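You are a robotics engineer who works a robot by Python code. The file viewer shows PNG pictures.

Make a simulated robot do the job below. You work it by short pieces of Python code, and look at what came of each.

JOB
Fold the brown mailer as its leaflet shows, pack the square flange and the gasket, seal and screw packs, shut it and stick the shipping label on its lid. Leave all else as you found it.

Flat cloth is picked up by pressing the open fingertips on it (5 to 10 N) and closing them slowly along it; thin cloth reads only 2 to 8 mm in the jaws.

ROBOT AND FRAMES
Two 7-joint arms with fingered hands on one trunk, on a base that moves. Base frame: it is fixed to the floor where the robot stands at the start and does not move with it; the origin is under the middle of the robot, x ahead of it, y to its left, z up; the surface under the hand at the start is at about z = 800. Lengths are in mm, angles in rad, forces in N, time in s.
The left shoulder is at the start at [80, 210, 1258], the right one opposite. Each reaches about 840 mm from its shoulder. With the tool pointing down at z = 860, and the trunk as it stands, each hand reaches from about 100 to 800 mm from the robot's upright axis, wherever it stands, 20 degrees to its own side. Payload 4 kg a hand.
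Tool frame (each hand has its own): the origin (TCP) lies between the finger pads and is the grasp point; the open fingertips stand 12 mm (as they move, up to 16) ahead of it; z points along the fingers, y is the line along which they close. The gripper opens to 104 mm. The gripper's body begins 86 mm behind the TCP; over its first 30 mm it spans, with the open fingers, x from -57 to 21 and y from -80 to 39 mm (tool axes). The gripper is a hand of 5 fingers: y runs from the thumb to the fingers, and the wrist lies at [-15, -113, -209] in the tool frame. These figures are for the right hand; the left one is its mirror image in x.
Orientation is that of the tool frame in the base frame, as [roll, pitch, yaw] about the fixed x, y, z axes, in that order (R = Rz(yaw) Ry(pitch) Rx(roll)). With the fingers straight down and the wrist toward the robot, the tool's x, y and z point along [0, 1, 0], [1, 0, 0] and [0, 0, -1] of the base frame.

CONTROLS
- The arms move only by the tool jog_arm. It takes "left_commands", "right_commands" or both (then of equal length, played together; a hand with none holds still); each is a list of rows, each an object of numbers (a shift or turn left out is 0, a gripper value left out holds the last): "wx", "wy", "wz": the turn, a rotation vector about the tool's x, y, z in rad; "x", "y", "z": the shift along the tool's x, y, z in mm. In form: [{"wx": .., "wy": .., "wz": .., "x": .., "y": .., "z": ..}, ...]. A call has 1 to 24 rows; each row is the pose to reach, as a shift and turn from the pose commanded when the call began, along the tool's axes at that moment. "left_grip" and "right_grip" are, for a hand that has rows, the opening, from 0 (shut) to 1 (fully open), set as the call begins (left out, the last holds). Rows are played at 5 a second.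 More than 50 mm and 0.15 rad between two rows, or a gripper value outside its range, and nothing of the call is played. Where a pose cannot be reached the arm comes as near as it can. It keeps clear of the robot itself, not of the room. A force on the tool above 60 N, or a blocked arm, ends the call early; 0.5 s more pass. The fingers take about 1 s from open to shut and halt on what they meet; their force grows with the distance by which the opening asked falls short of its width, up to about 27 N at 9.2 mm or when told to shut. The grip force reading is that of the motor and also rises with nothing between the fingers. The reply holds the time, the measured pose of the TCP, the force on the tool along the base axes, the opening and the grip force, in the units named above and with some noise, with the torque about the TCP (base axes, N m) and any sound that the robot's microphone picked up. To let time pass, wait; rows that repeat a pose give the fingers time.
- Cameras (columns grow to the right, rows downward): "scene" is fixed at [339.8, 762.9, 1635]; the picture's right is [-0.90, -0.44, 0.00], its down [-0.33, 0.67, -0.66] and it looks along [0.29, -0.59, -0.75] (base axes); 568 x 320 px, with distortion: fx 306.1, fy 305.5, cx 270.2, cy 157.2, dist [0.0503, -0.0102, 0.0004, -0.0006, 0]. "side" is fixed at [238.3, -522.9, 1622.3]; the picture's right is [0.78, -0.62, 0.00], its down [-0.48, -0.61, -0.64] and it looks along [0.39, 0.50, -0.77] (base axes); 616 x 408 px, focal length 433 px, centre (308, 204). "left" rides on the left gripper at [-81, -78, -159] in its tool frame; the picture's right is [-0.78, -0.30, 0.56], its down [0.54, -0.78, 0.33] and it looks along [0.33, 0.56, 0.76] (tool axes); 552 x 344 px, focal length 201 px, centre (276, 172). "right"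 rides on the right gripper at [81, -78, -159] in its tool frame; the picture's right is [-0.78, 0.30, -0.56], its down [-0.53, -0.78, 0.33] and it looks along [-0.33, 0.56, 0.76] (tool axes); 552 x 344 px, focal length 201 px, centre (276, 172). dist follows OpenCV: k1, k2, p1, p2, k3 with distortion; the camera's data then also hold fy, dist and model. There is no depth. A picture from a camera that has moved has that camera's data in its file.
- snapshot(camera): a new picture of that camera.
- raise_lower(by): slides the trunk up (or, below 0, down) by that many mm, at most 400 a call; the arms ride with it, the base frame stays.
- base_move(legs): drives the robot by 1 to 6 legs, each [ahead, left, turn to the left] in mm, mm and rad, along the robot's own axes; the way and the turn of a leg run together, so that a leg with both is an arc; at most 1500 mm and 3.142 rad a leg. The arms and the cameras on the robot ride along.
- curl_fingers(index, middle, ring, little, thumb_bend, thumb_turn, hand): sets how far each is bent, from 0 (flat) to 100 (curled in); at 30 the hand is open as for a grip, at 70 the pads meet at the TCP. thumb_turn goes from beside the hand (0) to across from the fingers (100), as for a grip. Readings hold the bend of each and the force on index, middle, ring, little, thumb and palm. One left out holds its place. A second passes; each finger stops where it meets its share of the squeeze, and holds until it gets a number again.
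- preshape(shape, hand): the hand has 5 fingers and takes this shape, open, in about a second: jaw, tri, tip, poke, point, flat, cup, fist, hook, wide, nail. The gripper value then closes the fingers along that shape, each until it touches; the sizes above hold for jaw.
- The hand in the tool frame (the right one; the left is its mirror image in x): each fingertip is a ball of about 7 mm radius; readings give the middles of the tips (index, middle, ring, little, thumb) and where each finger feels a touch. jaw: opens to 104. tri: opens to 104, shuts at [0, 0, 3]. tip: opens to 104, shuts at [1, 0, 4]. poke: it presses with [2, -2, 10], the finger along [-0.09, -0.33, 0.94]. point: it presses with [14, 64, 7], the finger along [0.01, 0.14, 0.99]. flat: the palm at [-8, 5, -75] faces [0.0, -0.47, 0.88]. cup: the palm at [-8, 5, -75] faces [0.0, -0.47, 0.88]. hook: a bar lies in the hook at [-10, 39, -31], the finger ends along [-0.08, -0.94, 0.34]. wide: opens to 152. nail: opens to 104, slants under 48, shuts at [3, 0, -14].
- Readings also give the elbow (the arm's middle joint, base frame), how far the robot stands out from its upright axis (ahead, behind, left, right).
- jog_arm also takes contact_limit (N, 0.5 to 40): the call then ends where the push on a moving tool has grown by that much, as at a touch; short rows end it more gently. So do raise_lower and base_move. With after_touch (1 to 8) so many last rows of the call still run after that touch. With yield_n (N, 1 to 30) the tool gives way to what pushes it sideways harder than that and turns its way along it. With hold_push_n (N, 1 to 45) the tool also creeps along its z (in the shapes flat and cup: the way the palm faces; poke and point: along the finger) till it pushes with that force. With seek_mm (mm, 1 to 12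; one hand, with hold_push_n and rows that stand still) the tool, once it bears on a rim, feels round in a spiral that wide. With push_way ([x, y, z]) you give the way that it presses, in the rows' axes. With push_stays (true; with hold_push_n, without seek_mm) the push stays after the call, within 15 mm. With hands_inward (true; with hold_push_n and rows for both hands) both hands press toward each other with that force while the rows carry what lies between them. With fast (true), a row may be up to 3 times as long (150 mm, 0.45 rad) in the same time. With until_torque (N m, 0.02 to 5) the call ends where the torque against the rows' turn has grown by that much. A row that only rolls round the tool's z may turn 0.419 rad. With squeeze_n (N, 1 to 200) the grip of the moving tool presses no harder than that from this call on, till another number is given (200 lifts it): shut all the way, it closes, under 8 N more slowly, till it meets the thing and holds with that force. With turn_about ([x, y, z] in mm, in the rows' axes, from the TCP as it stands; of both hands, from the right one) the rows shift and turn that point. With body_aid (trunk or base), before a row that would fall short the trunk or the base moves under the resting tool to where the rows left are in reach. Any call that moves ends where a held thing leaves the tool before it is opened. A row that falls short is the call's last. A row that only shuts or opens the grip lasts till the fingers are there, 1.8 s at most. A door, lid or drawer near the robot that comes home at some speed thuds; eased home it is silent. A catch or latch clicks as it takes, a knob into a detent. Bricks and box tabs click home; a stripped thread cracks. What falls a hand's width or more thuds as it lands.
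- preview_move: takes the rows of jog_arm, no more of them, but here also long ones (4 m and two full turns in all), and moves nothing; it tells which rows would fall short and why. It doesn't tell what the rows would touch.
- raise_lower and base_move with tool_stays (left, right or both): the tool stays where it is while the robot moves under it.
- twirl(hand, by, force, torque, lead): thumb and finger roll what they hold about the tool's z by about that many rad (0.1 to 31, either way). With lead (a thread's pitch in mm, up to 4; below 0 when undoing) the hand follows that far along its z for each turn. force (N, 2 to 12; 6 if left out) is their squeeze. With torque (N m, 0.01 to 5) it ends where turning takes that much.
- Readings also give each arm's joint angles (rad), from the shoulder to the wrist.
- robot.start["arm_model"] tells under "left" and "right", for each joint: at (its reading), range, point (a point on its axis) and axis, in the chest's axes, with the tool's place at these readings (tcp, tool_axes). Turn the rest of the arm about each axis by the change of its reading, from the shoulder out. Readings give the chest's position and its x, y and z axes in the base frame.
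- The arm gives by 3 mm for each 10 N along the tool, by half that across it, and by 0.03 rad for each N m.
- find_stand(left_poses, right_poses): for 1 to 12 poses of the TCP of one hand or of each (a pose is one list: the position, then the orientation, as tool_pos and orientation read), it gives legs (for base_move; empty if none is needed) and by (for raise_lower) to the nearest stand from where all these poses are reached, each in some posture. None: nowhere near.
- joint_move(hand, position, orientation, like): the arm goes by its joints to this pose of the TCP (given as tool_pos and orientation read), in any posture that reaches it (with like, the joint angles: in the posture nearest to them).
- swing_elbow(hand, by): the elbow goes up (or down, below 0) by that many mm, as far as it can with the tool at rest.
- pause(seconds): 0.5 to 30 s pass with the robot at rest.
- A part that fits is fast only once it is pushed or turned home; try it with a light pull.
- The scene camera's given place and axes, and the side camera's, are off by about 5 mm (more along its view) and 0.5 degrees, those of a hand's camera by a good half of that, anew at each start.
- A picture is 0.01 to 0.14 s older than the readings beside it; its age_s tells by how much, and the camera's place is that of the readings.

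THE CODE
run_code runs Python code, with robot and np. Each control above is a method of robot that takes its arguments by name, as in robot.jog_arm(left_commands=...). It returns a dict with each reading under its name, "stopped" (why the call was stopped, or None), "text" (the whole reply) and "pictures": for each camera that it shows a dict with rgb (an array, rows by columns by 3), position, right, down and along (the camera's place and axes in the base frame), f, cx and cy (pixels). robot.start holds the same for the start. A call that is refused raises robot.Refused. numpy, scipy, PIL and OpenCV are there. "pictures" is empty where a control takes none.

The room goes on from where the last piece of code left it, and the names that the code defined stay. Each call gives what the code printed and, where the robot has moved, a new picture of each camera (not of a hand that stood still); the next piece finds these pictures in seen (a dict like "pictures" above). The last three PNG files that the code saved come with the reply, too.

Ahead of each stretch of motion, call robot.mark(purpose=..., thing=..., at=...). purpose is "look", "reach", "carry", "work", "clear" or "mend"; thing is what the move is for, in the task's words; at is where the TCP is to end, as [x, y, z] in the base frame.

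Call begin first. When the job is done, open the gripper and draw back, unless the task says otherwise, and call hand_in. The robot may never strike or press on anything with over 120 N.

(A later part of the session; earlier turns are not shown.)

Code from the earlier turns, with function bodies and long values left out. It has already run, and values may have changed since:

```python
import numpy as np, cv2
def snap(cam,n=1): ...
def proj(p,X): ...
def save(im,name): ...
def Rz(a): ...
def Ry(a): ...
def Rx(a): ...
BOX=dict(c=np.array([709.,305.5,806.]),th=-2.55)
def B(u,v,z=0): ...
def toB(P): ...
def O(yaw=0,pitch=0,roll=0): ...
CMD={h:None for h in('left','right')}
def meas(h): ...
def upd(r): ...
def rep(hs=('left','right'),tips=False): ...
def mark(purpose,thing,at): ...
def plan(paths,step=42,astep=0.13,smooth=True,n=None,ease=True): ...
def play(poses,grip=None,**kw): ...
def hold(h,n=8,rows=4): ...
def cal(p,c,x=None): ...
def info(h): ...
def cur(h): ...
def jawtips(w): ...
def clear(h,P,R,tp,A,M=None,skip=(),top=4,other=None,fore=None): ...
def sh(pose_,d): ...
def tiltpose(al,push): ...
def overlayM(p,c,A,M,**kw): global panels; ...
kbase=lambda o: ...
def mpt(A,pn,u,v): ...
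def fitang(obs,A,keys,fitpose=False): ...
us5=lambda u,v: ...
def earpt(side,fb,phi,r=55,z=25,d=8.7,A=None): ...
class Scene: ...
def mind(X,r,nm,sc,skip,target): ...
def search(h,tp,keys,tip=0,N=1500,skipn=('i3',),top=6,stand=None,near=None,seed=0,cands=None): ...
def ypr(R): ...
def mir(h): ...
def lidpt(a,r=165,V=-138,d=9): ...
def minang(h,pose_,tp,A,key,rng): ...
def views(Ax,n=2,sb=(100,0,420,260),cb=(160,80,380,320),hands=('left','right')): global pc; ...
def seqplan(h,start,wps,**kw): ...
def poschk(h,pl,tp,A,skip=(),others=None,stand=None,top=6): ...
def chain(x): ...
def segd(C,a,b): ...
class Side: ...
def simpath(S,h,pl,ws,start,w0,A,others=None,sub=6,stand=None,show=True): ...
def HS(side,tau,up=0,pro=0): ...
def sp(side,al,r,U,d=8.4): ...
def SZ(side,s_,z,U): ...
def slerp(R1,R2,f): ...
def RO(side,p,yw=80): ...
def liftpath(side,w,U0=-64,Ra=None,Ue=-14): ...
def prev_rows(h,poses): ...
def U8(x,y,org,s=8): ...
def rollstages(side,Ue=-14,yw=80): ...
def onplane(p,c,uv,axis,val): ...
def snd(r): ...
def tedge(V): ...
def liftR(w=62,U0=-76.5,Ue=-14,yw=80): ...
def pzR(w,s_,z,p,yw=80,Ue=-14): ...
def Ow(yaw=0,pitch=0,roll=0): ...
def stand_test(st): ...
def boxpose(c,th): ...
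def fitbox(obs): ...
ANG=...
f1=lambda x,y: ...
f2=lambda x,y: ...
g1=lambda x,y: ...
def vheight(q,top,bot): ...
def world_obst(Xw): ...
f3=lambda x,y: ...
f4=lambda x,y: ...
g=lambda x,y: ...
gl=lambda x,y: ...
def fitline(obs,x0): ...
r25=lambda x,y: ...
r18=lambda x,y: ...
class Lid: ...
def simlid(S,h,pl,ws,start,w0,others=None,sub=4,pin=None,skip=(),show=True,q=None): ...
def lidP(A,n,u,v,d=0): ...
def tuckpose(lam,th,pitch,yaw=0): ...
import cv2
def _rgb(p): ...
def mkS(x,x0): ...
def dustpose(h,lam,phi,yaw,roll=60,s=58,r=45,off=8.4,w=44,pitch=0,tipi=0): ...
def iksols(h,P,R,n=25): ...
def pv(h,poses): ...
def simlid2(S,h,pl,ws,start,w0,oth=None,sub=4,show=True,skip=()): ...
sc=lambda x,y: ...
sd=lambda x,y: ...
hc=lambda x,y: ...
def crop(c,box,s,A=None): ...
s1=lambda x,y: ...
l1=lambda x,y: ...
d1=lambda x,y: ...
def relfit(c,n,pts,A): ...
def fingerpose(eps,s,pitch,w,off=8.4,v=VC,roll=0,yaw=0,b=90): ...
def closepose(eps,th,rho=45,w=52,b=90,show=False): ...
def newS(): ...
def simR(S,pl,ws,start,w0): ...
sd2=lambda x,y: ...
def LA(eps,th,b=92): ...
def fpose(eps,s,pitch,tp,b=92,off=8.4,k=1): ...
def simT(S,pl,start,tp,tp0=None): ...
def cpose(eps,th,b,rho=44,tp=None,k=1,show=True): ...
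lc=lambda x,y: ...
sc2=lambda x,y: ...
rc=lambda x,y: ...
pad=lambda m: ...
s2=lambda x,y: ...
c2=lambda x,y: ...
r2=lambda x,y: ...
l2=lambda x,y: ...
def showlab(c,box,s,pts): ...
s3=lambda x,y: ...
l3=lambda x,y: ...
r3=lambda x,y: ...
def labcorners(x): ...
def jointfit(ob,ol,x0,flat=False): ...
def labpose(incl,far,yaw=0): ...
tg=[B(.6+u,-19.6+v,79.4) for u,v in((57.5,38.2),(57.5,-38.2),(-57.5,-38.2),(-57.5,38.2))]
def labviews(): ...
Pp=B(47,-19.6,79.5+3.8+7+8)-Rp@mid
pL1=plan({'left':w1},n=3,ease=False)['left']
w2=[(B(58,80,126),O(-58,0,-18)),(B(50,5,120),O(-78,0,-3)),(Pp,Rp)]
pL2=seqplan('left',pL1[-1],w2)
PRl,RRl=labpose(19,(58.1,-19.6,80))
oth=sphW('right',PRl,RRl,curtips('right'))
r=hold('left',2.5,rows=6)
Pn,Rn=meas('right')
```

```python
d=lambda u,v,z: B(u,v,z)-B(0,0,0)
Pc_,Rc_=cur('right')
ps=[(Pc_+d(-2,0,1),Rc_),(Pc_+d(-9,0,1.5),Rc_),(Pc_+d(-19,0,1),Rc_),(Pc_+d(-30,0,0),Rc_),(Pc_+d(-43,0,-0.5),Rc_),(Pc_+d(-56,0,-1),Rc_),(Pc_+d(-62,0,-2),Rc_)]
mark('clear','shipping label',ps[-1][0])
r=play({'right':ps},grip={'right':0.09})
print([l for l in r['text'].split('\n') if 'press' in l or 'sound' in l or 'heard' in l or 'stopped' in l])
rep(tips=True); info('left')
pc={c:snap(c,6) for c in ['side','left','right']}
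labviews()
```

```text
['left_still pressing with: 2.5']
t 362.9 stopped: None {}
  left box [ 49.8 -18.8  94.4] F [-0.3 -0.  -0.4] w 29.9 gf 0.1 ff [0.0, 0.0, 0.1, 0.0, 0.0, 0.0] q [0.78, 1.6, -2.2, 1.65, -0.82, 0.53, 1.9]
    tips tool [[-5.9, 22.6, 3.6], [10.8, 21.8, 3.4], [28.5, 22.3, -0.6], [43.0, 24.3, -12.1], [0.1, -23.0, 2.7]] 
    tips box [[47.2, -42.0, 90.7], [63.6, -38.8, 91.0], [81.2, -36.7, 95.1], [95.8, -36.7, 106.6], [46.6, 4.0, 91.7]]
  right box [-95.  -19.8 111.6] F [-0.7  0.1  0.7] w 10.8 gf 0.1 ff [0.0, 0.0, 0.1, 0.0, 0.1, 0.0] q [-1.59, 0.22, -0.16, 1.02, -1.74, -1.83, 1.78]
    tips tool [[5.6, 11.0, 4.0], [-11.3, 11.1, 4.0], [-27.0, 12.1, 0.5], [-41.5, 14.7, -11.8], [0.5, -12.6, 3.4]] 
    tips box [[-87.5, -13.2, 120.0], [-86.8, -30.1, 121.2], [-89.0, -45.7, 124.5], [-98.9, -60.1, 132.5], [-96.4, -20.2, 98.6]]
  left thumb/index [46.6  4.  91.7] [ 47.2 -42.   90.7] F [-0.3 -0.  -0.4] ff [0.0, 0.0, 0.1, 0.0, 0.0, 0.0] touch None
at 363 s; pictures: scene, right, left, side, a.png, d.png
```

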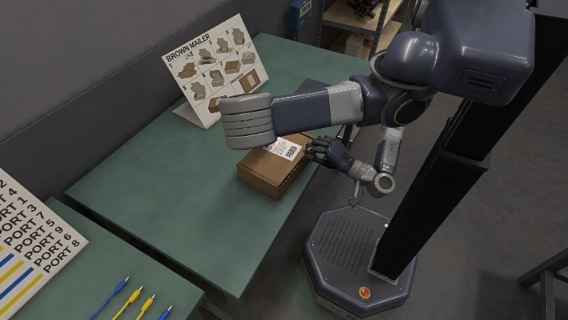

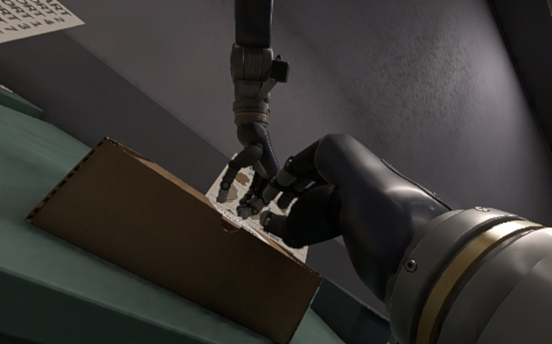

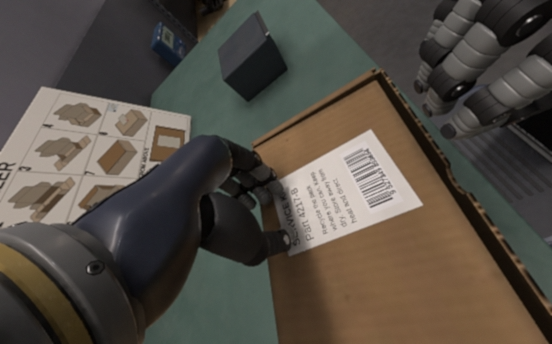

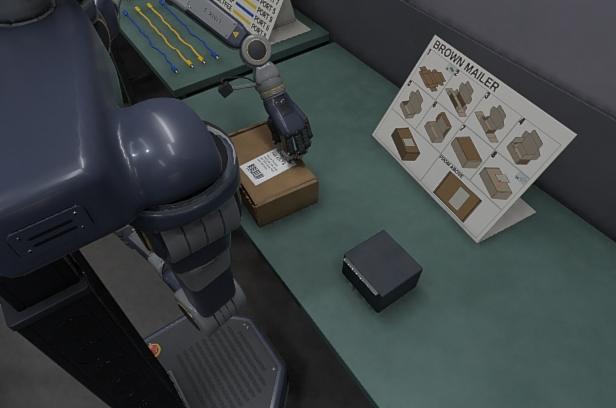

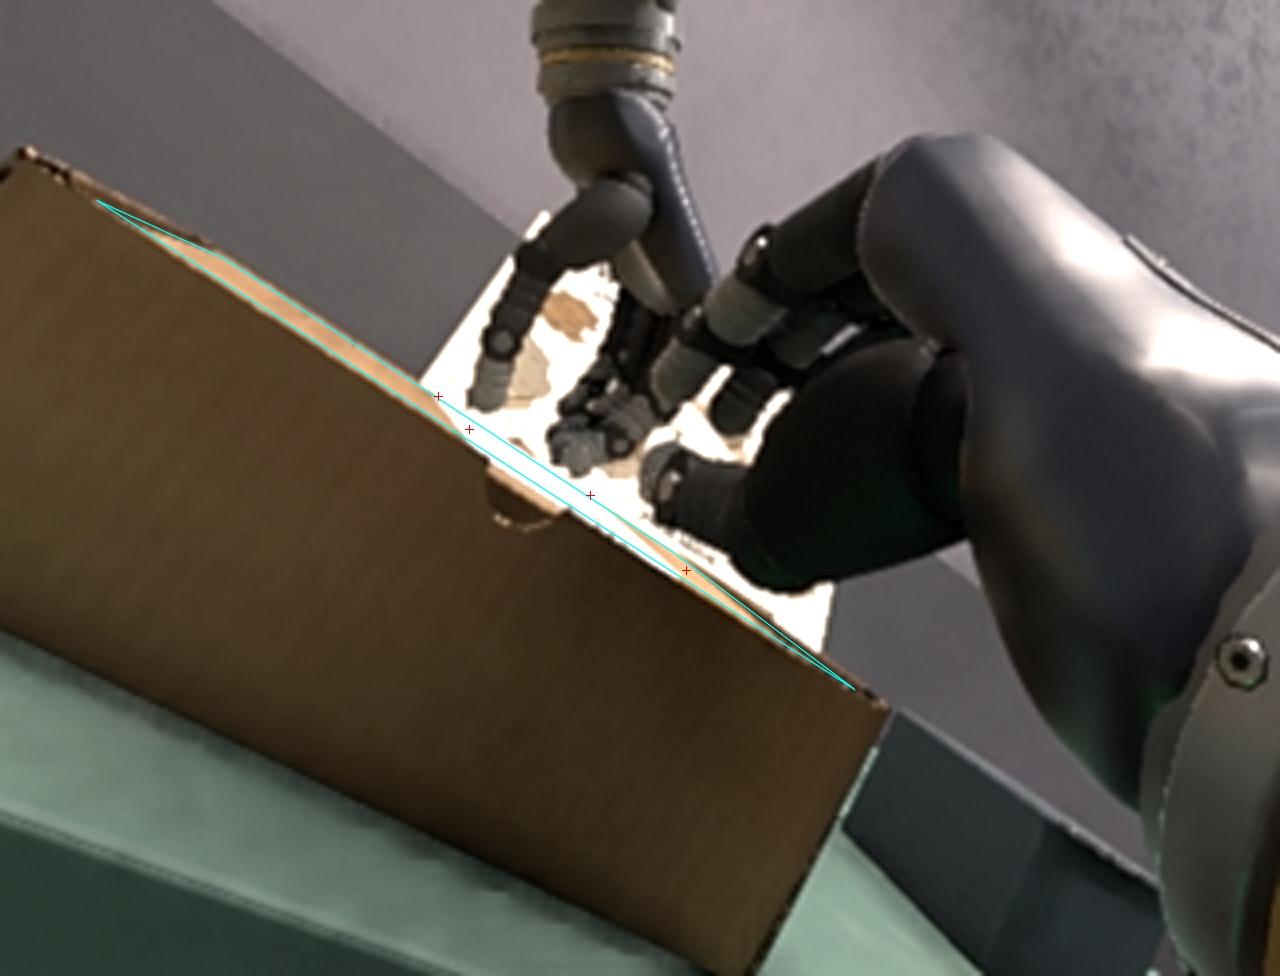

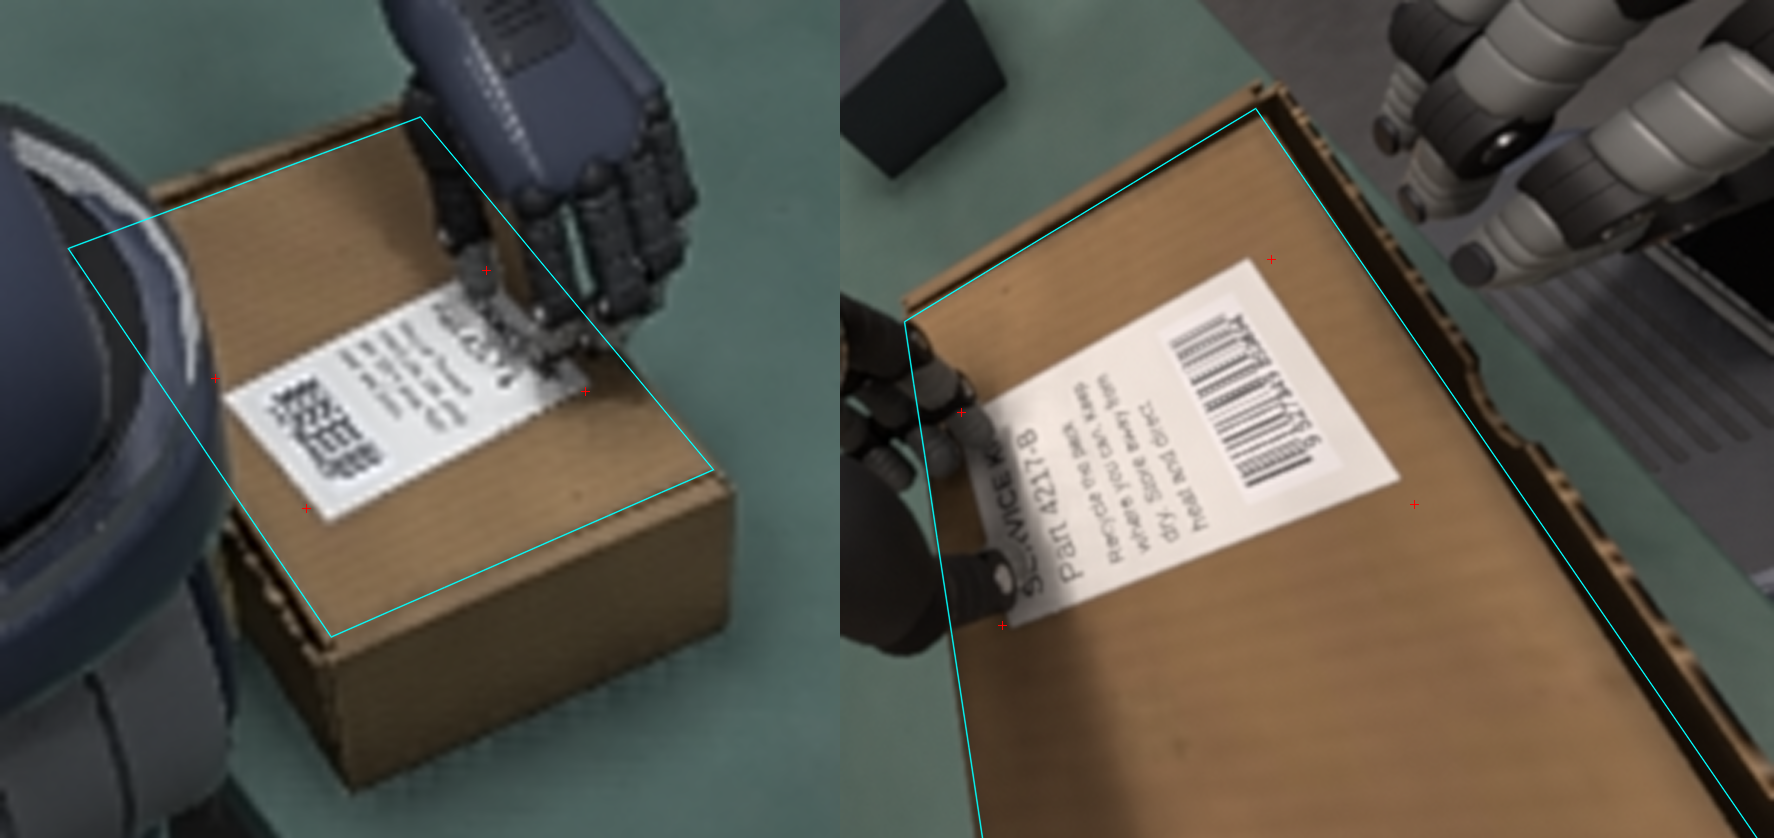

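```python
def rect(c,z=79.5,s=3.5,gain=1.3):
    q=cal(pc[c],c)
    us=np.arange(105,-105,-1/s); vs=np.arange(145,-145,-1/s)
    U,V=np.meshgrid(us,vs,indexing='ij')
    X=BOX['c']+np.stack([U.ravel(),V.ravel(),np.full(U.size,z)],1)@Rz(BOX['th']).T
    uv=proj(q,X).astype(np.float32).reshape(U.shape+(2,))
    im=cv2.remap(np.asarray(pc[c]['rgb'],np.float32),uv[...,0],uv[...,1],cv2.INTER_CUBIC)
    im=np.clip(im*gain,0,255).astype(np.uint8).copy()
    f=lambda p:(int(round((145-p[1])*s)),int(round((105-p[0])*s)))
    for p in tg: cv2.drawMarker(im,f(toB(p)),(255,0,0),0,13,1)
    for u in(-80,80):
        for v in(-127.4,127.4): cv2.drawMarker(im,f((u,v)),(0,255,255),0,13,1)
    return im
save(rect('left'),'a.png'); save(rect('side'),'b.png')
pc['scene']=snap('scene',8)
sdp=snap('side',16)
save(np.clip(cv2.resize(sdp['rgb'][130:245,385:535],None,fx=8,fy=8,interpolation=cv2.INTER_CUBIC)*1.3,0,255).astype(np.uint8),'d.png')
```

```text
at 363 s; pictures: a.png, b.png, d.png
```

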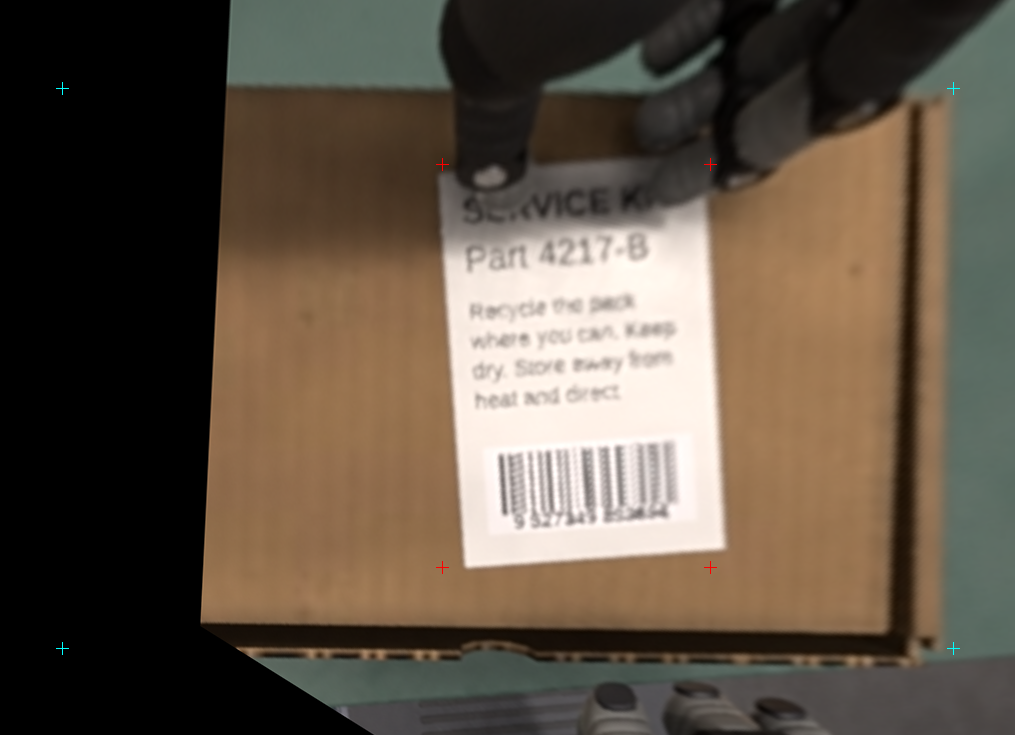

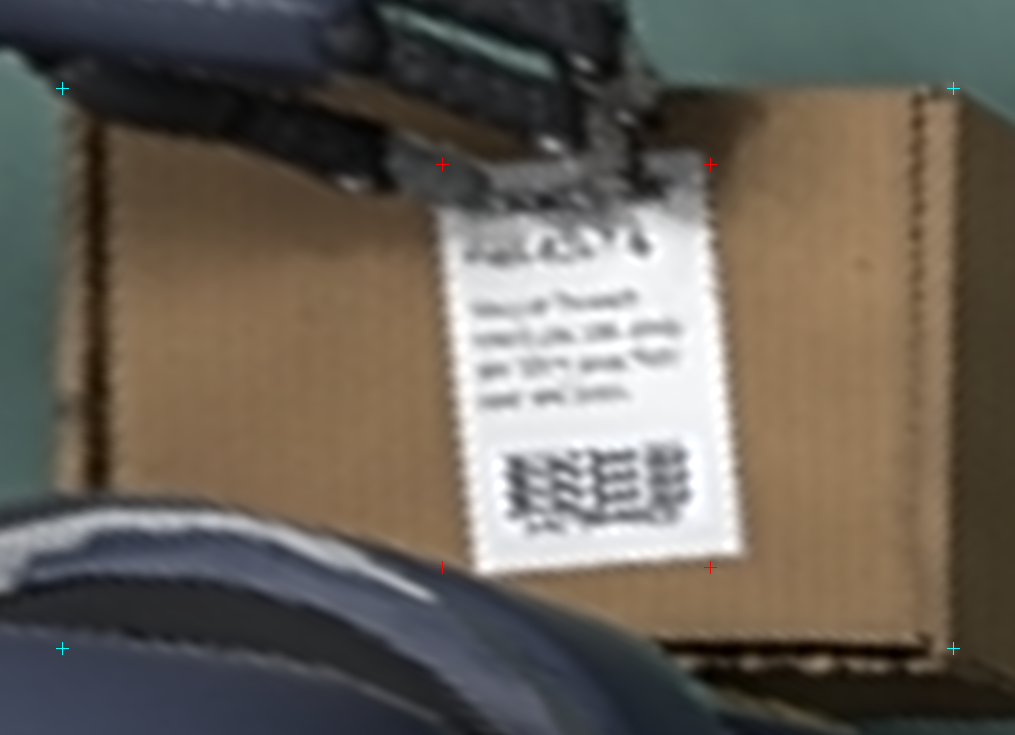

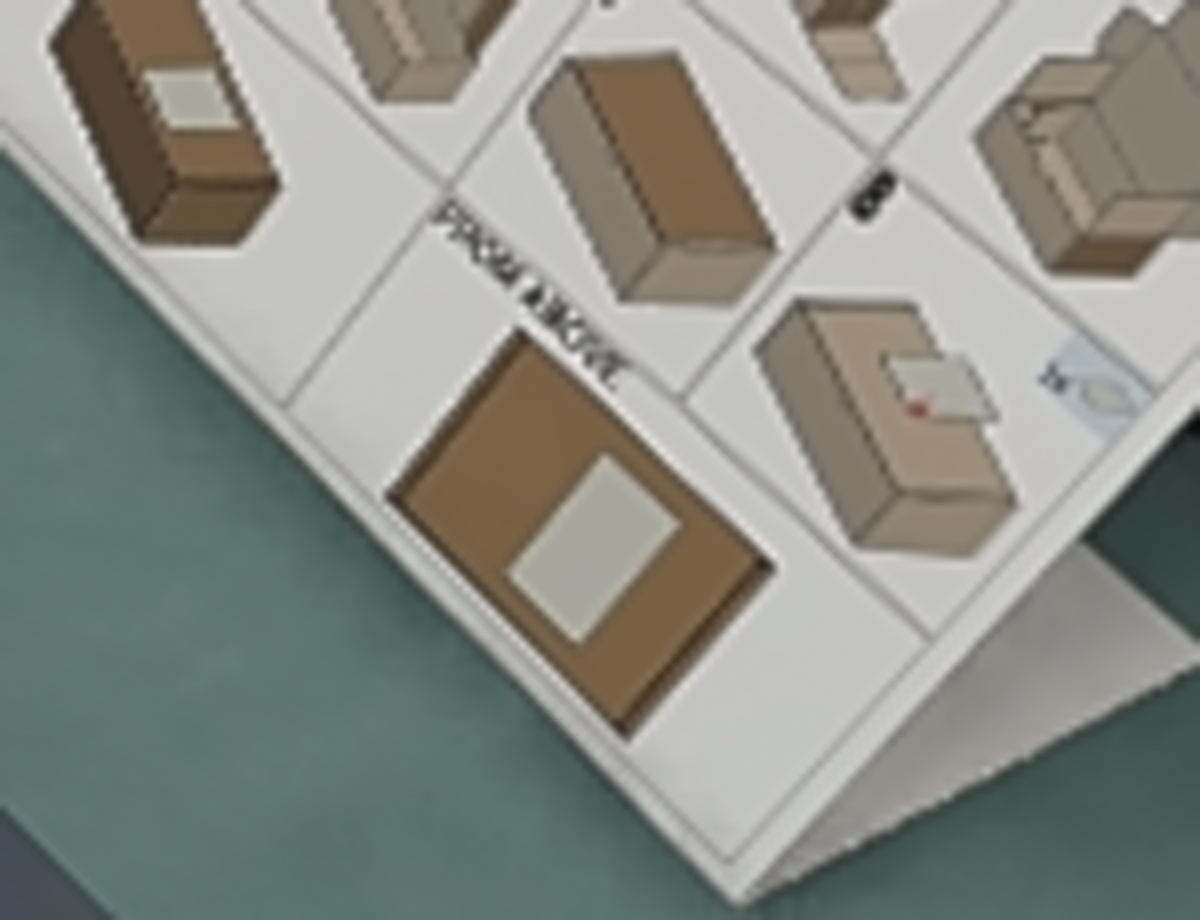

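```python
r=robot.snapshot(camera='left'); print(r['text'][:1500])
```

```text
taken
at 363 s; pictures: none, as the robot has not moved
```

```python
RB_=Rz(BOX['th'])
Pm,Rm=meas('left')
Rt=RB_@Rx(-0.9)@Ry(-4)@RB_.T@O(-84,0,0)
tp46=np.array([[-6,30,3.8],[11,30,4.2],[28,31,-0.3],[43,31,-13],[0.3,-30.6,2.9]])
Pt=B(46,-19.5,90.2)-Rt@((tp46[0]+tp46[4])/2)
print(toB(Pt),np.round([toB(Pt+Rt@t) for t in tp46],1).tolist())
CMD['left']=(Pm,Rm)
mark('work','shipping label',Pt-np.array([0,0,2]))
r=play({'left':[(Pt,Rt),(Pt,Rt)]},grip={'left':0.435})
rep(hs=('left',),tips=True)
r=upd(robot.jog_arm(left_commands=[{}]*5,hold_push_n=1.5)); CMD['left']=None
rep(hs=('left',),tips=True); info('left')
pc={c:snap(c,6) for c in ['side','left']}
save(rect('left'),'a.png')
```

```text
[ 48.6 -19.4  93.7] [[46.1, -50.0, 90.2], [63.0, -48.2, 91.0], [79.6, -47.3, 96.6], [93.6, -45.5, 110.3], [45.9, 11.0, 90.2]]
t 363.7 stopped: None {}
  left box [ 49.9 -20.4  92.7] F [-0.7 -0.3  1.6] w 42.8 gf 0.1 ff [0.1, 0.0, 0.0, 0.0, 1.4, 0.0] q [0.82, 1.57, -2.18, 1.67, -0.84, 0.51, 1.82]
    tips tool [[-6.0, 30.3, 3.9], [11.1, 30.7, 4.4], [28.1, 30.4, -0.3], [42.8, 31.8, -12.3], [0.1, -29.8, 3.1]] 
    tips box [[47.3, -51.2, 89.4], [64.3, -49.8, 89.9], [80.9, -47.7, 95.7], [94.8, -47.2, 108.6], [47.1, 9.2, 88.7]]
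t 364.9 stopped: None {}
  left box [ 48.4 -18.5  91.7] F [-0.6 -0.5  1.9] w 45.1 gf 0.1 ff [0.0, 0.1, 0.1, 0.1, 1.5, 0.0] q [0.82, 1.57, -2.19, 1.68, -0.85, 0.5, 1.83]
    tips tool [[-6.0, 30.3, 3.9], [11.1, 30.7, 4.4], [28.1, 30.4, -0.3], [42.8, 31.8, -12.3], [0.1, -30.8, 3.1]] 
    tips box [[45.8, -49.3, 88.3], [62.9, -47.9, 89.0], [79.4, -45.8, 94.8], [93.2, -45.4, 107.9], [45.6, 12.1, 87.7]]
  left thumb/index [45.6 12.1 87.7] [ 45.8 -49.3  88.3] F [-0.4  0.1  1.4] ff [0.0, 0.1, 0.1, 0.1, 1.5, 0.0] touch [None, None, None, None, [-3.7, -35.1, 12.3]]
at 365 s; pictures: scene, left, side, a.png
```

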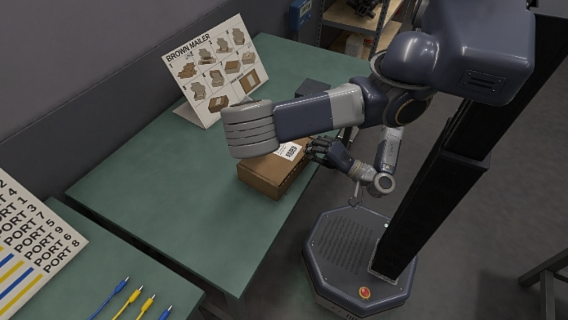

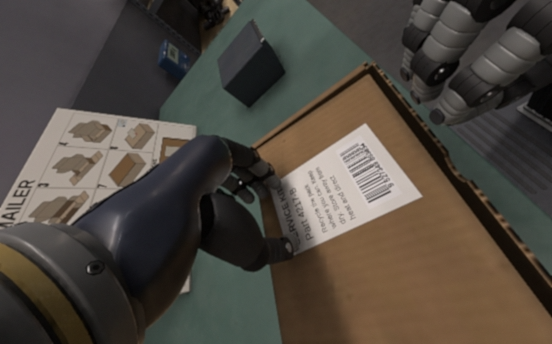

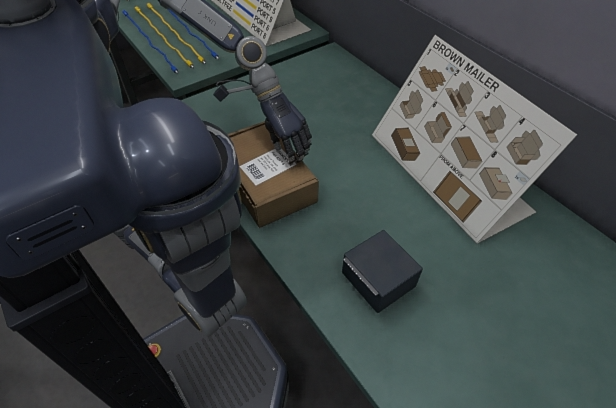

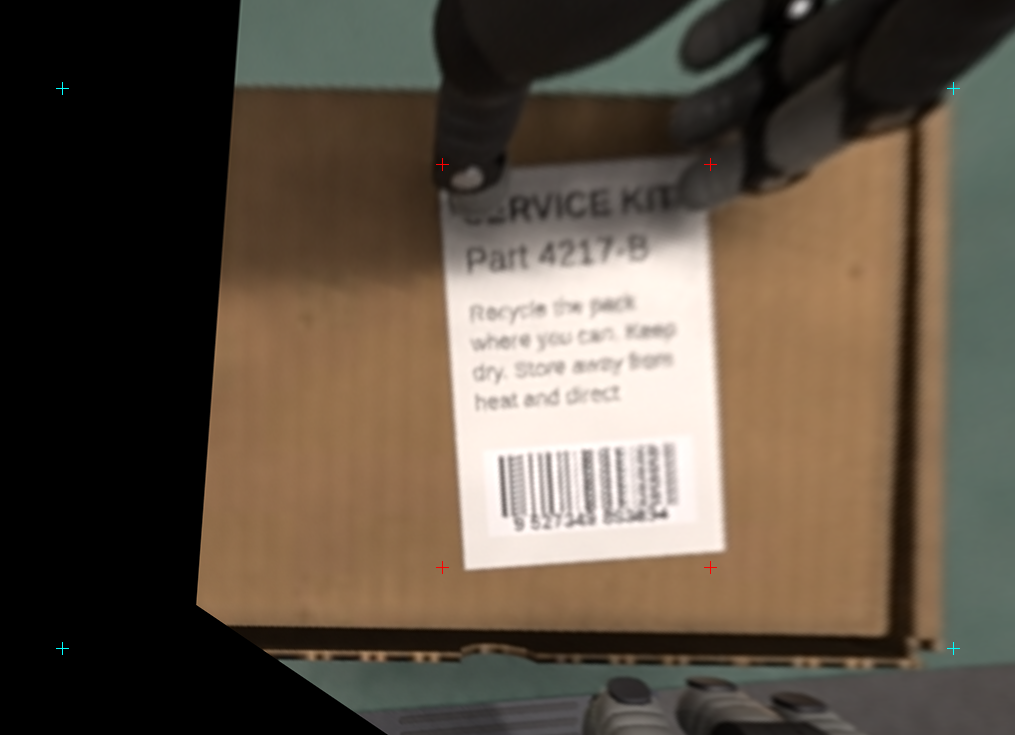

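```python
Pm,Rm=meas('left')
def about(P,R,Q,piv): return piv+Q@(P-piv),Q@R
piv=B(44,-17,80)
Q1=RB_@Rx(1.6)@RB_.T
A1=about(Pm,Rm,Q1,B(44,12,80))
ps=[A1,A1,A1]+[about(*A1,Rz(-a),piv) for a in(1.5,3.2,4.6,5.4,5.4)]
mark('work','shipping label',ps[-1][0])
CMD['left']=(Pm,Rm)
r=play({'left':ps},hold_push_n=2)
rep(hs=('left',),tips=True); info('left')
pc={c:snap(c,6) for c in ['side','left']}
save(rect('left'),'a.png'); save(rect('side'),'b.png')
```

```text
t 366.7 stopped: None {}
  left box [ 49.3 -20.5  92. ] F [ 1.2 -0.1  2.6] w 44.4 gf 0.1 ff [3.0, 0.0, 0.1, 0.0, 0.1, 0.1] q [0.79, 1.57, -2.17, 1.64, -0.85, 0.58, 1.76]
    tips tool [[-6.7, 29.9, 4.8], [11.1, 30.7, 4.4], [28.1, 30.4, -0.3], [42.8, 31.8, -12.3], [0.1, -30.8, 3.1]] 
    tips box [[43.1, -50.4, 86.9], [60.8, -51.1, 88.6], [77.4, -50.7, 94.5], [91.3, -52.0, 107.5], [49.5, 10.3, 88.7]]
  left thumb/index [49.5 10.3 88.7] [ 43.1 -50.4  86.9] F [ 1.2 -0.1  2.6] ff [3.0, 0.0, 0.1, 0.0, 0.1, 0.1] touch [[-10.4, 31.6, 12.7], None, None, None, None]
at 367 s; pictures: scene, left, side, a.png, b.png
```

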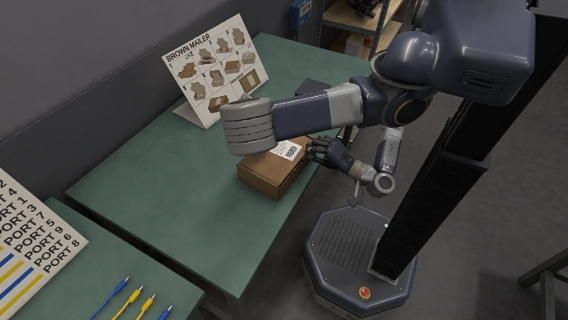

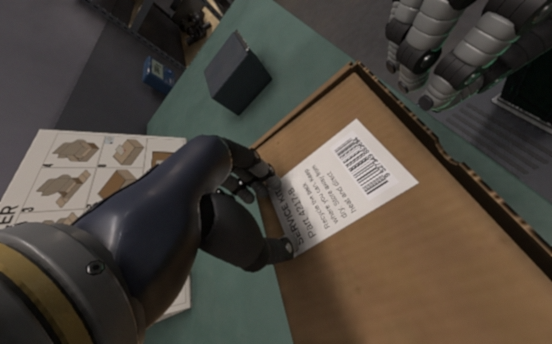

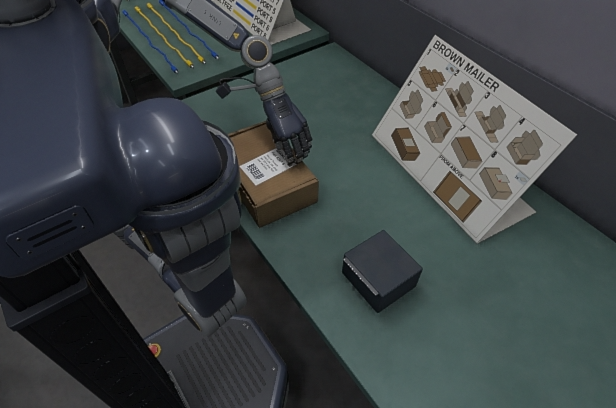

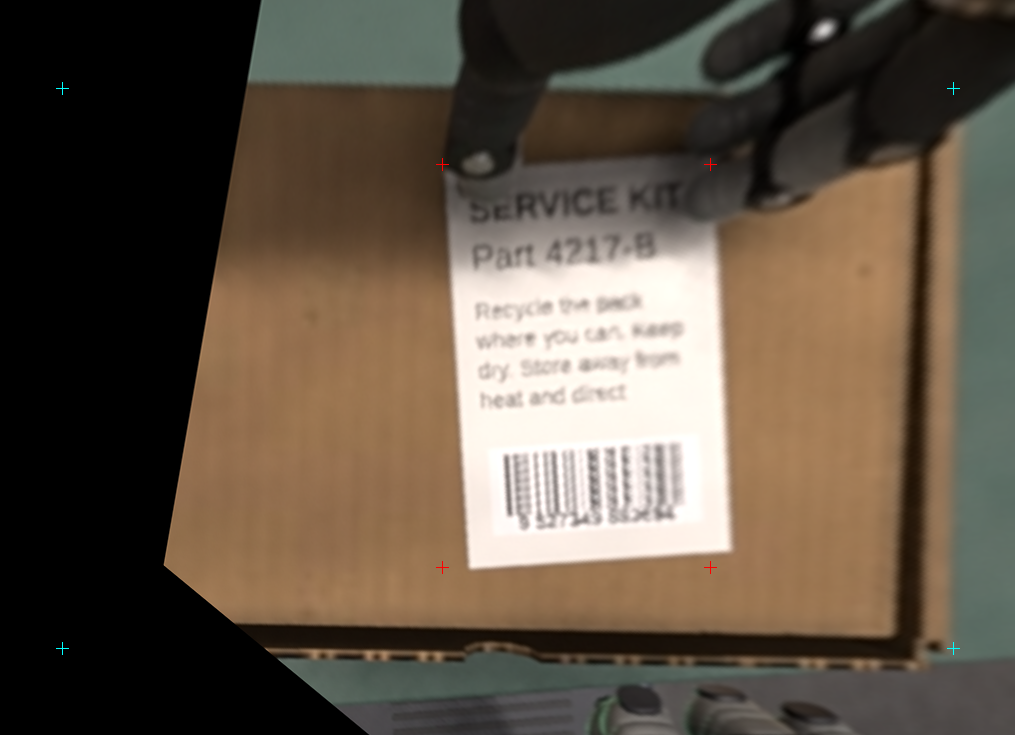

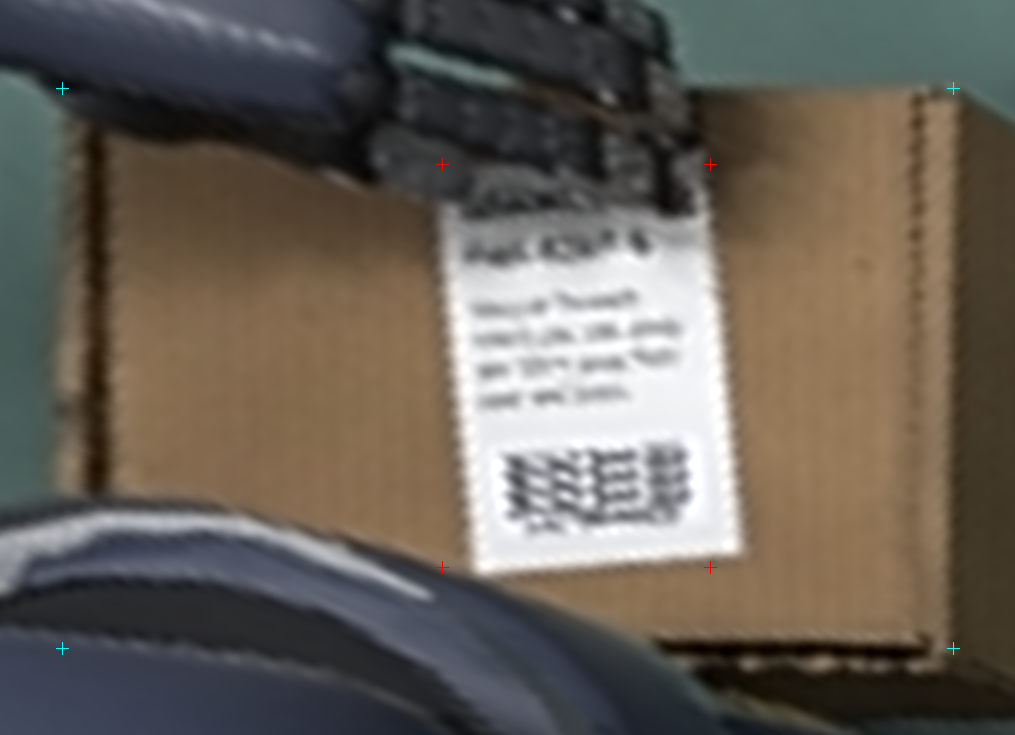

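```python
Pm,Rm=meas('left')
Rw=RB_@Rx(0.2)@Ry(-2)@RB_.T@O(-86,0,0)
Pw=B(49.5,-19.8,toB(Pm)[2])
mark('work','shipping label',Pw)
CMD['left']=(Pm,Rm)
r=play({'left':[(Pw,Rw)]*3},grip={'left':0.25},hold_push_n=2)
rep(hs=('left',),tips=True)
r=hold('left',10,rows=4)
rep(hs=('left',),tips=True); info('left')
if not r.get('stopped'):
    Rs_=O(0,55,0); tp=jawtips(10)
    Ps=B(-93.5,-14,56)-Rs_@tp[0]
    wR=[(B(-114,-20.5,92),O(0,63,-2.5)),(Ps+d(-9,0,10),Rs_),(Ps,Rs_)]
    CMD['right']=None
    ps=plan({'right':wR},step=22)['right']
    print([clear('right',P,R,tp,ANG,top=1)[0] for P,R in ps])
    mark('reach','brown mailer',Ps)
    r=play({'right':ps})
    rep(tips=True); info('left'); info('right')
pc={c:snap(c,6) for c in ['side','left','right']}
save(rect('left'),'a.png'); save(rect('side'),'b.png')
```

```text
t 367.8 stopped: None {}
  left box [ 50.6 -20.8  90.8] F [-0.4 -0.5  0.2] w 27.4 gf 0.0 ff [0.3, 0.0, 0.1, 0.0, 0.0, 0.0] q [0.77, 1.59, -2.19, 1.64, -0.83, 0.56, 1.83]
    tips tool [[-5.6, 18.5, 2.5], [10.4, 18.9, 3.6], [28.1, 19.2, 0.2], [42.0, 23.1, -12.0], [0.2, -17.6, 1.9]] 
    tips box [[46.3, -39.6, 88.0], [62.3, -38.9, 87.5], [79.9, -38.0, 91.4], [93.6, -41.1, 104.1], [49.6, -3.2, 89.0]]
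t 369.1 stopped: None {}
  left box [ 49.1 -20.5  91.4] F [-1.2  1.1 11. ] w 26.8 gf 0.0 ff [8.4, 0.3, 0.1, 0.0, 2.6, 0.0] q [0.77, 1.58, -2.18, 1.63, -0.83, 0.57, 1.83]
    tips tool [[-6.2, 18.6, 4.1], [10.9, 19.8, 3.9], [28.1, 19.2, 0.2], [42.0, 23.1, -12.0], [0.2, -21.6, 1.8]] 
    tips box [[44.3, -39.5, 87.1], [61.5, -39.5, 87.9], [78.4, -37.7, 92.1], [92.2, -40.7, 104.8], [47.9, 1.1, 89.6]]
  left thumb/index [47.9  1.1 89.6] [ 44.3 -39.5  87.1] F [-0.3  0.7  8.8] ff [8.4, 0.3, 0.1, 0.0, 2.6, 0.0] touch [[-10.3, 19.3, 11.3], None, None, None, [-4.2, -23.4, 11.7]]
[(17, 'f', 't3'), (21, 'f', 'i3'), (10, 'f', 'm3'), (7, 'f', 'm3'), (2, 'f', 'm3')]
t 370.6 stopped: None {}
  left box [ 50.9 -20.9  92.6] F [-1.   1.9  8.9] w 26.8 gf 0.1 ff [6.9, 0.0, 0.0, 0.1, 1.5, 0.1] q [0.77, 1.58, -2.18, 1.63, -0.83, 0.57, 1.83]
    tips tool [[-5.7, 19.8, 3.7], [10.9, 19.8, 3.9], [28.1, 19.2, 0.2], [42.0, 23.1, -12.0], [-1.0, -21.9, 2.8]] 
    tips box [[46.7, -41.0, 88.7], [63.2, -39.8, 89.0], [80.2, -38.1, 93.3], [93.9, -41.1, 105.9], [48.5, 0.9, 89.8]]
  right box [-104.4  -20.6   48.5] F [-0.1 -0.7  0.1] w 10.8 gf 0.0 ff [0.0, 0.0, 0.0, 0.0, 0.0, 0.1] q [-1.64, 0.28, -0.13, 0.93, -1.47, -1.83, 1.94]
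    tips tool [[5.6, 11.0, 4.0], [-11.3, 11.1, 4.0], [-27.0, 12.1, 0.5], [-41.5, 14.7, -11.8], [0.5, -12.6, 3.4]] 
    tips box [[-94.8, -15.0, 55.2], [-94.8, -31.9, 55.3], [-97.2, -47.6, 58.1], [-105.8, -62.1, 67.4], [-108.9, -20.1, 36.2]]
  left thumb/index [48.5  0.9 89.8] [ 46.7 -41.   88.7] F [-1.   1.9  8.9] ff [6.9, 0.0, 0.0, 0.1, 1.5, 0.1] touch [[-10.7, 19.9, 12.1], None, None, None, [-4.0, -25.1, 11.5]]
  right thumb/index [-108.9  -20.1   36.2] [-94.8 -15.   55.2] F [-0.1 -0.7  0.1] ff [0.0, 0.0, 0.0, 0.0, 0.0, 0.1] touch None
at 371 s; pictures: scene, right, left, side, a.png, b.png
```

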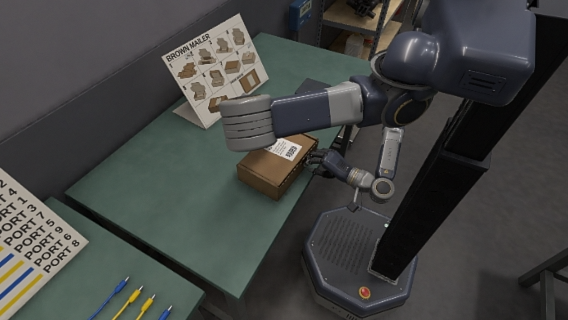

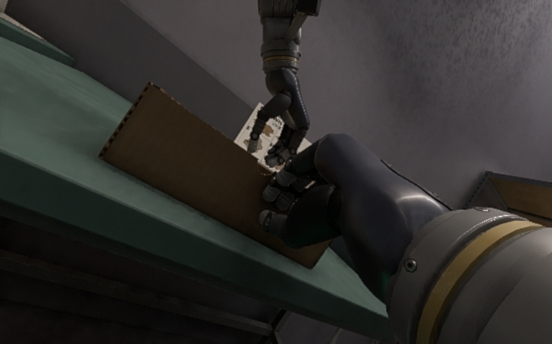

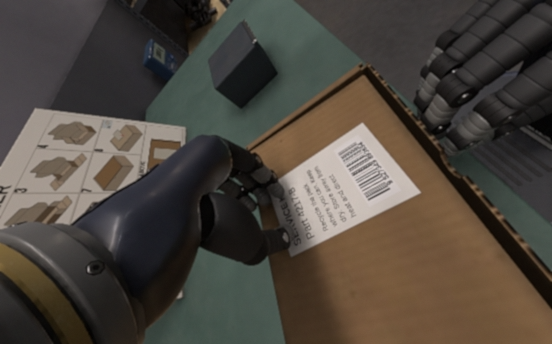

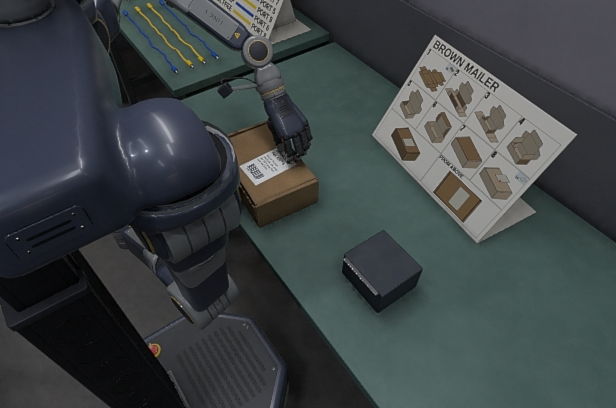

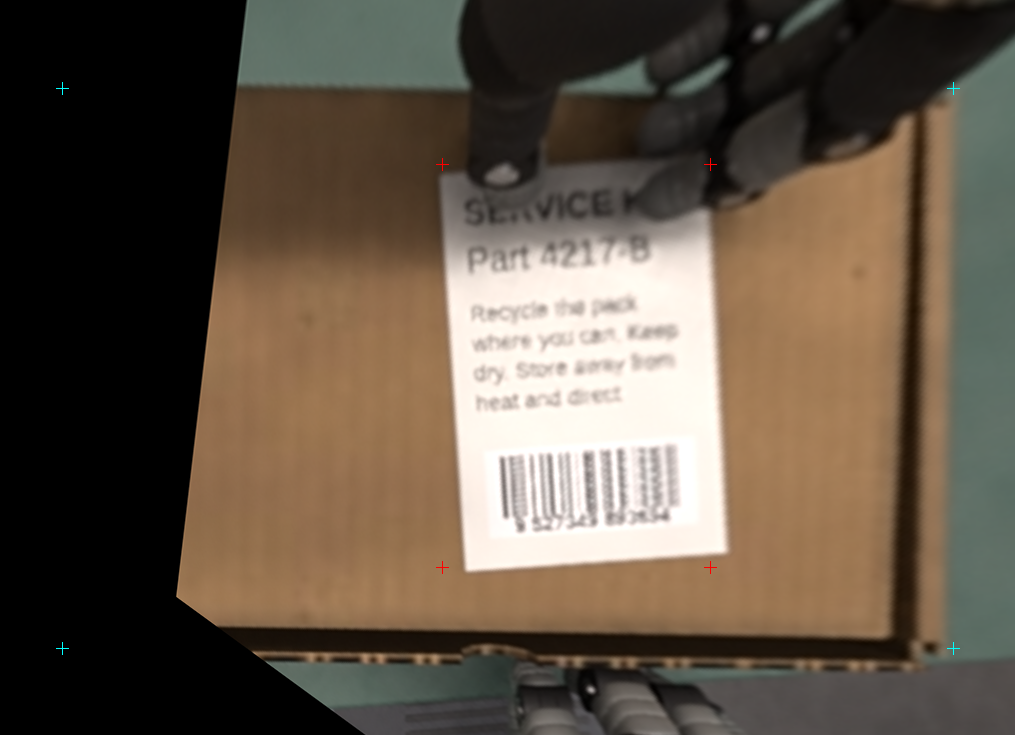

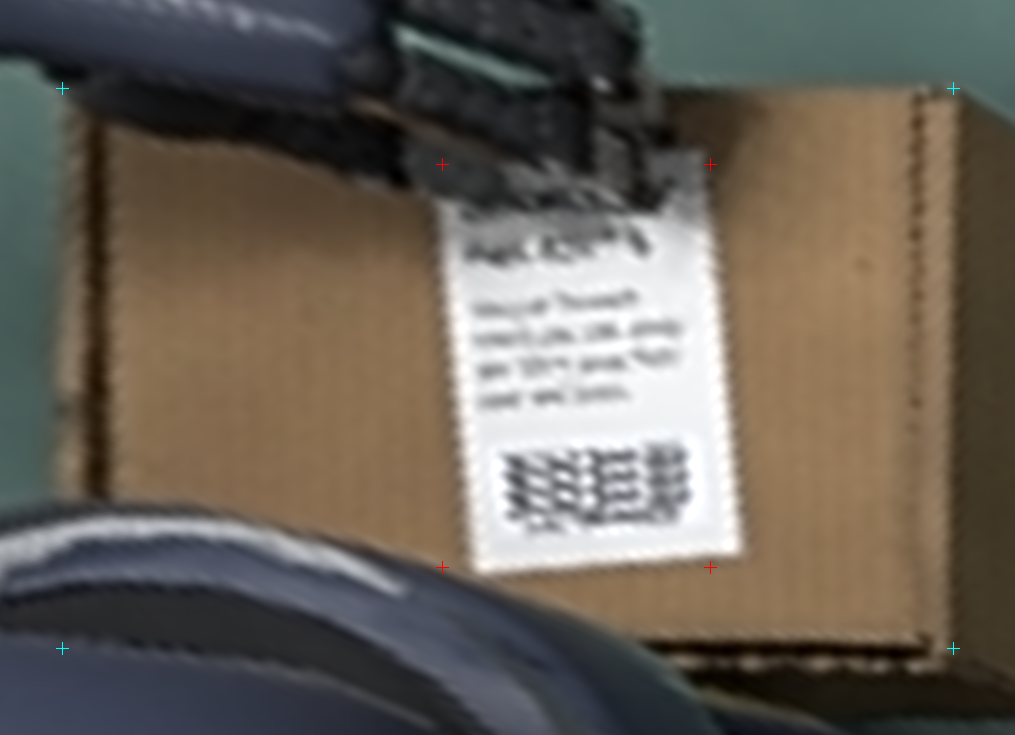

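```python
Pm,Rm=meas('left')
ax=d(-0.996,-0.084,0)
Q=RB_@Rx(-0.7)@RB_.T
ps=[(Pm+ax*s,Q@Rm) for s in(4,11,18,25)]
mark('work','shipping label',Pm+ax*100)
CMD['left']=(Pm,Rm)
r=play({'left':ps},hold_push_n=9,push_stays=True)
rep(tips=True); info('left'); info('right')
pc={c:snap(c,6) for c in ['side','left','right']}
save(rect('left'),'a.png'); save(rect('side'),'b.png')
```

```text
t 371.9 stopped: None {}
  left box [ 26.3 -22.2  91.4] F [ 2.1 -0.2  9.2] w 26.2 gf 0.1 ff [4.1, 0.0, 0.1, 0.1, 5.5, 0.0] q [0.8, 1.61, -2.22, 1.73, -0.85, 0.49, 1.86]
    tips tool [[-6.2, 23.3, 3.7], [10.9, 19.8, 3.9], [28.1, 19.2, 0.2], [42.0, 23.1, -12.0], [0.7, -20.4, 2.2]] 
    tips box [[22.1, -45.9, 87.6], [38.9, -41.1, 88.0], [55.8, -39.2, 92.4], [69.5, -42.0, 105.1], [25.5, -1.8, 89.1]]
  right box [-104.6  -20.6   48.7] F [-0.3 -0.   0.5] w 10.8 gf 0.0 ff [0.0, 0.1, 0.0, 0.0, 0.0, 0.2] q [-1.64, 0.28, -0.13, 0.93, -1.47, -1.83, 1.94]
    tips tool [[5.6, 11.0, 4.0], [-11.3, 11.1, 4.0], [-27.0, 12.1, 0.5], [-41.5, 14.7, -11.8], [0.5, -12.6, 3.4]] 
    tips box [[-95.0, -15.1, 55.4], [-95.0, -32.0, 55.5], [-97.3, -47.6, 58.3], [-105.9, -62.1, 67.6], [-109.1, -20.2, 36.4]]
  left thumb/index [25.5 -1.8 89.1] [ 22.1 -45.9  87.6] F [ 2.1 -0.2  9.2] ff [4.1, 0.0, 0.1, 0.1, 5.5, 0.0] touch [[-10.3, 24.1, 12.0], None, None, None, [-1.6, -24.6, 11.6]]
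  right thumb/index [-109.1  -20.2   36.4] [-95.  -15.1  55.4] F [-0.3 -0.   0.5] ff [0.0, 0.1, 0.0, 0.0, 0.0, 0.2] touch None
at 372 s; pictures: scene, left, side, a.png, b.png
```

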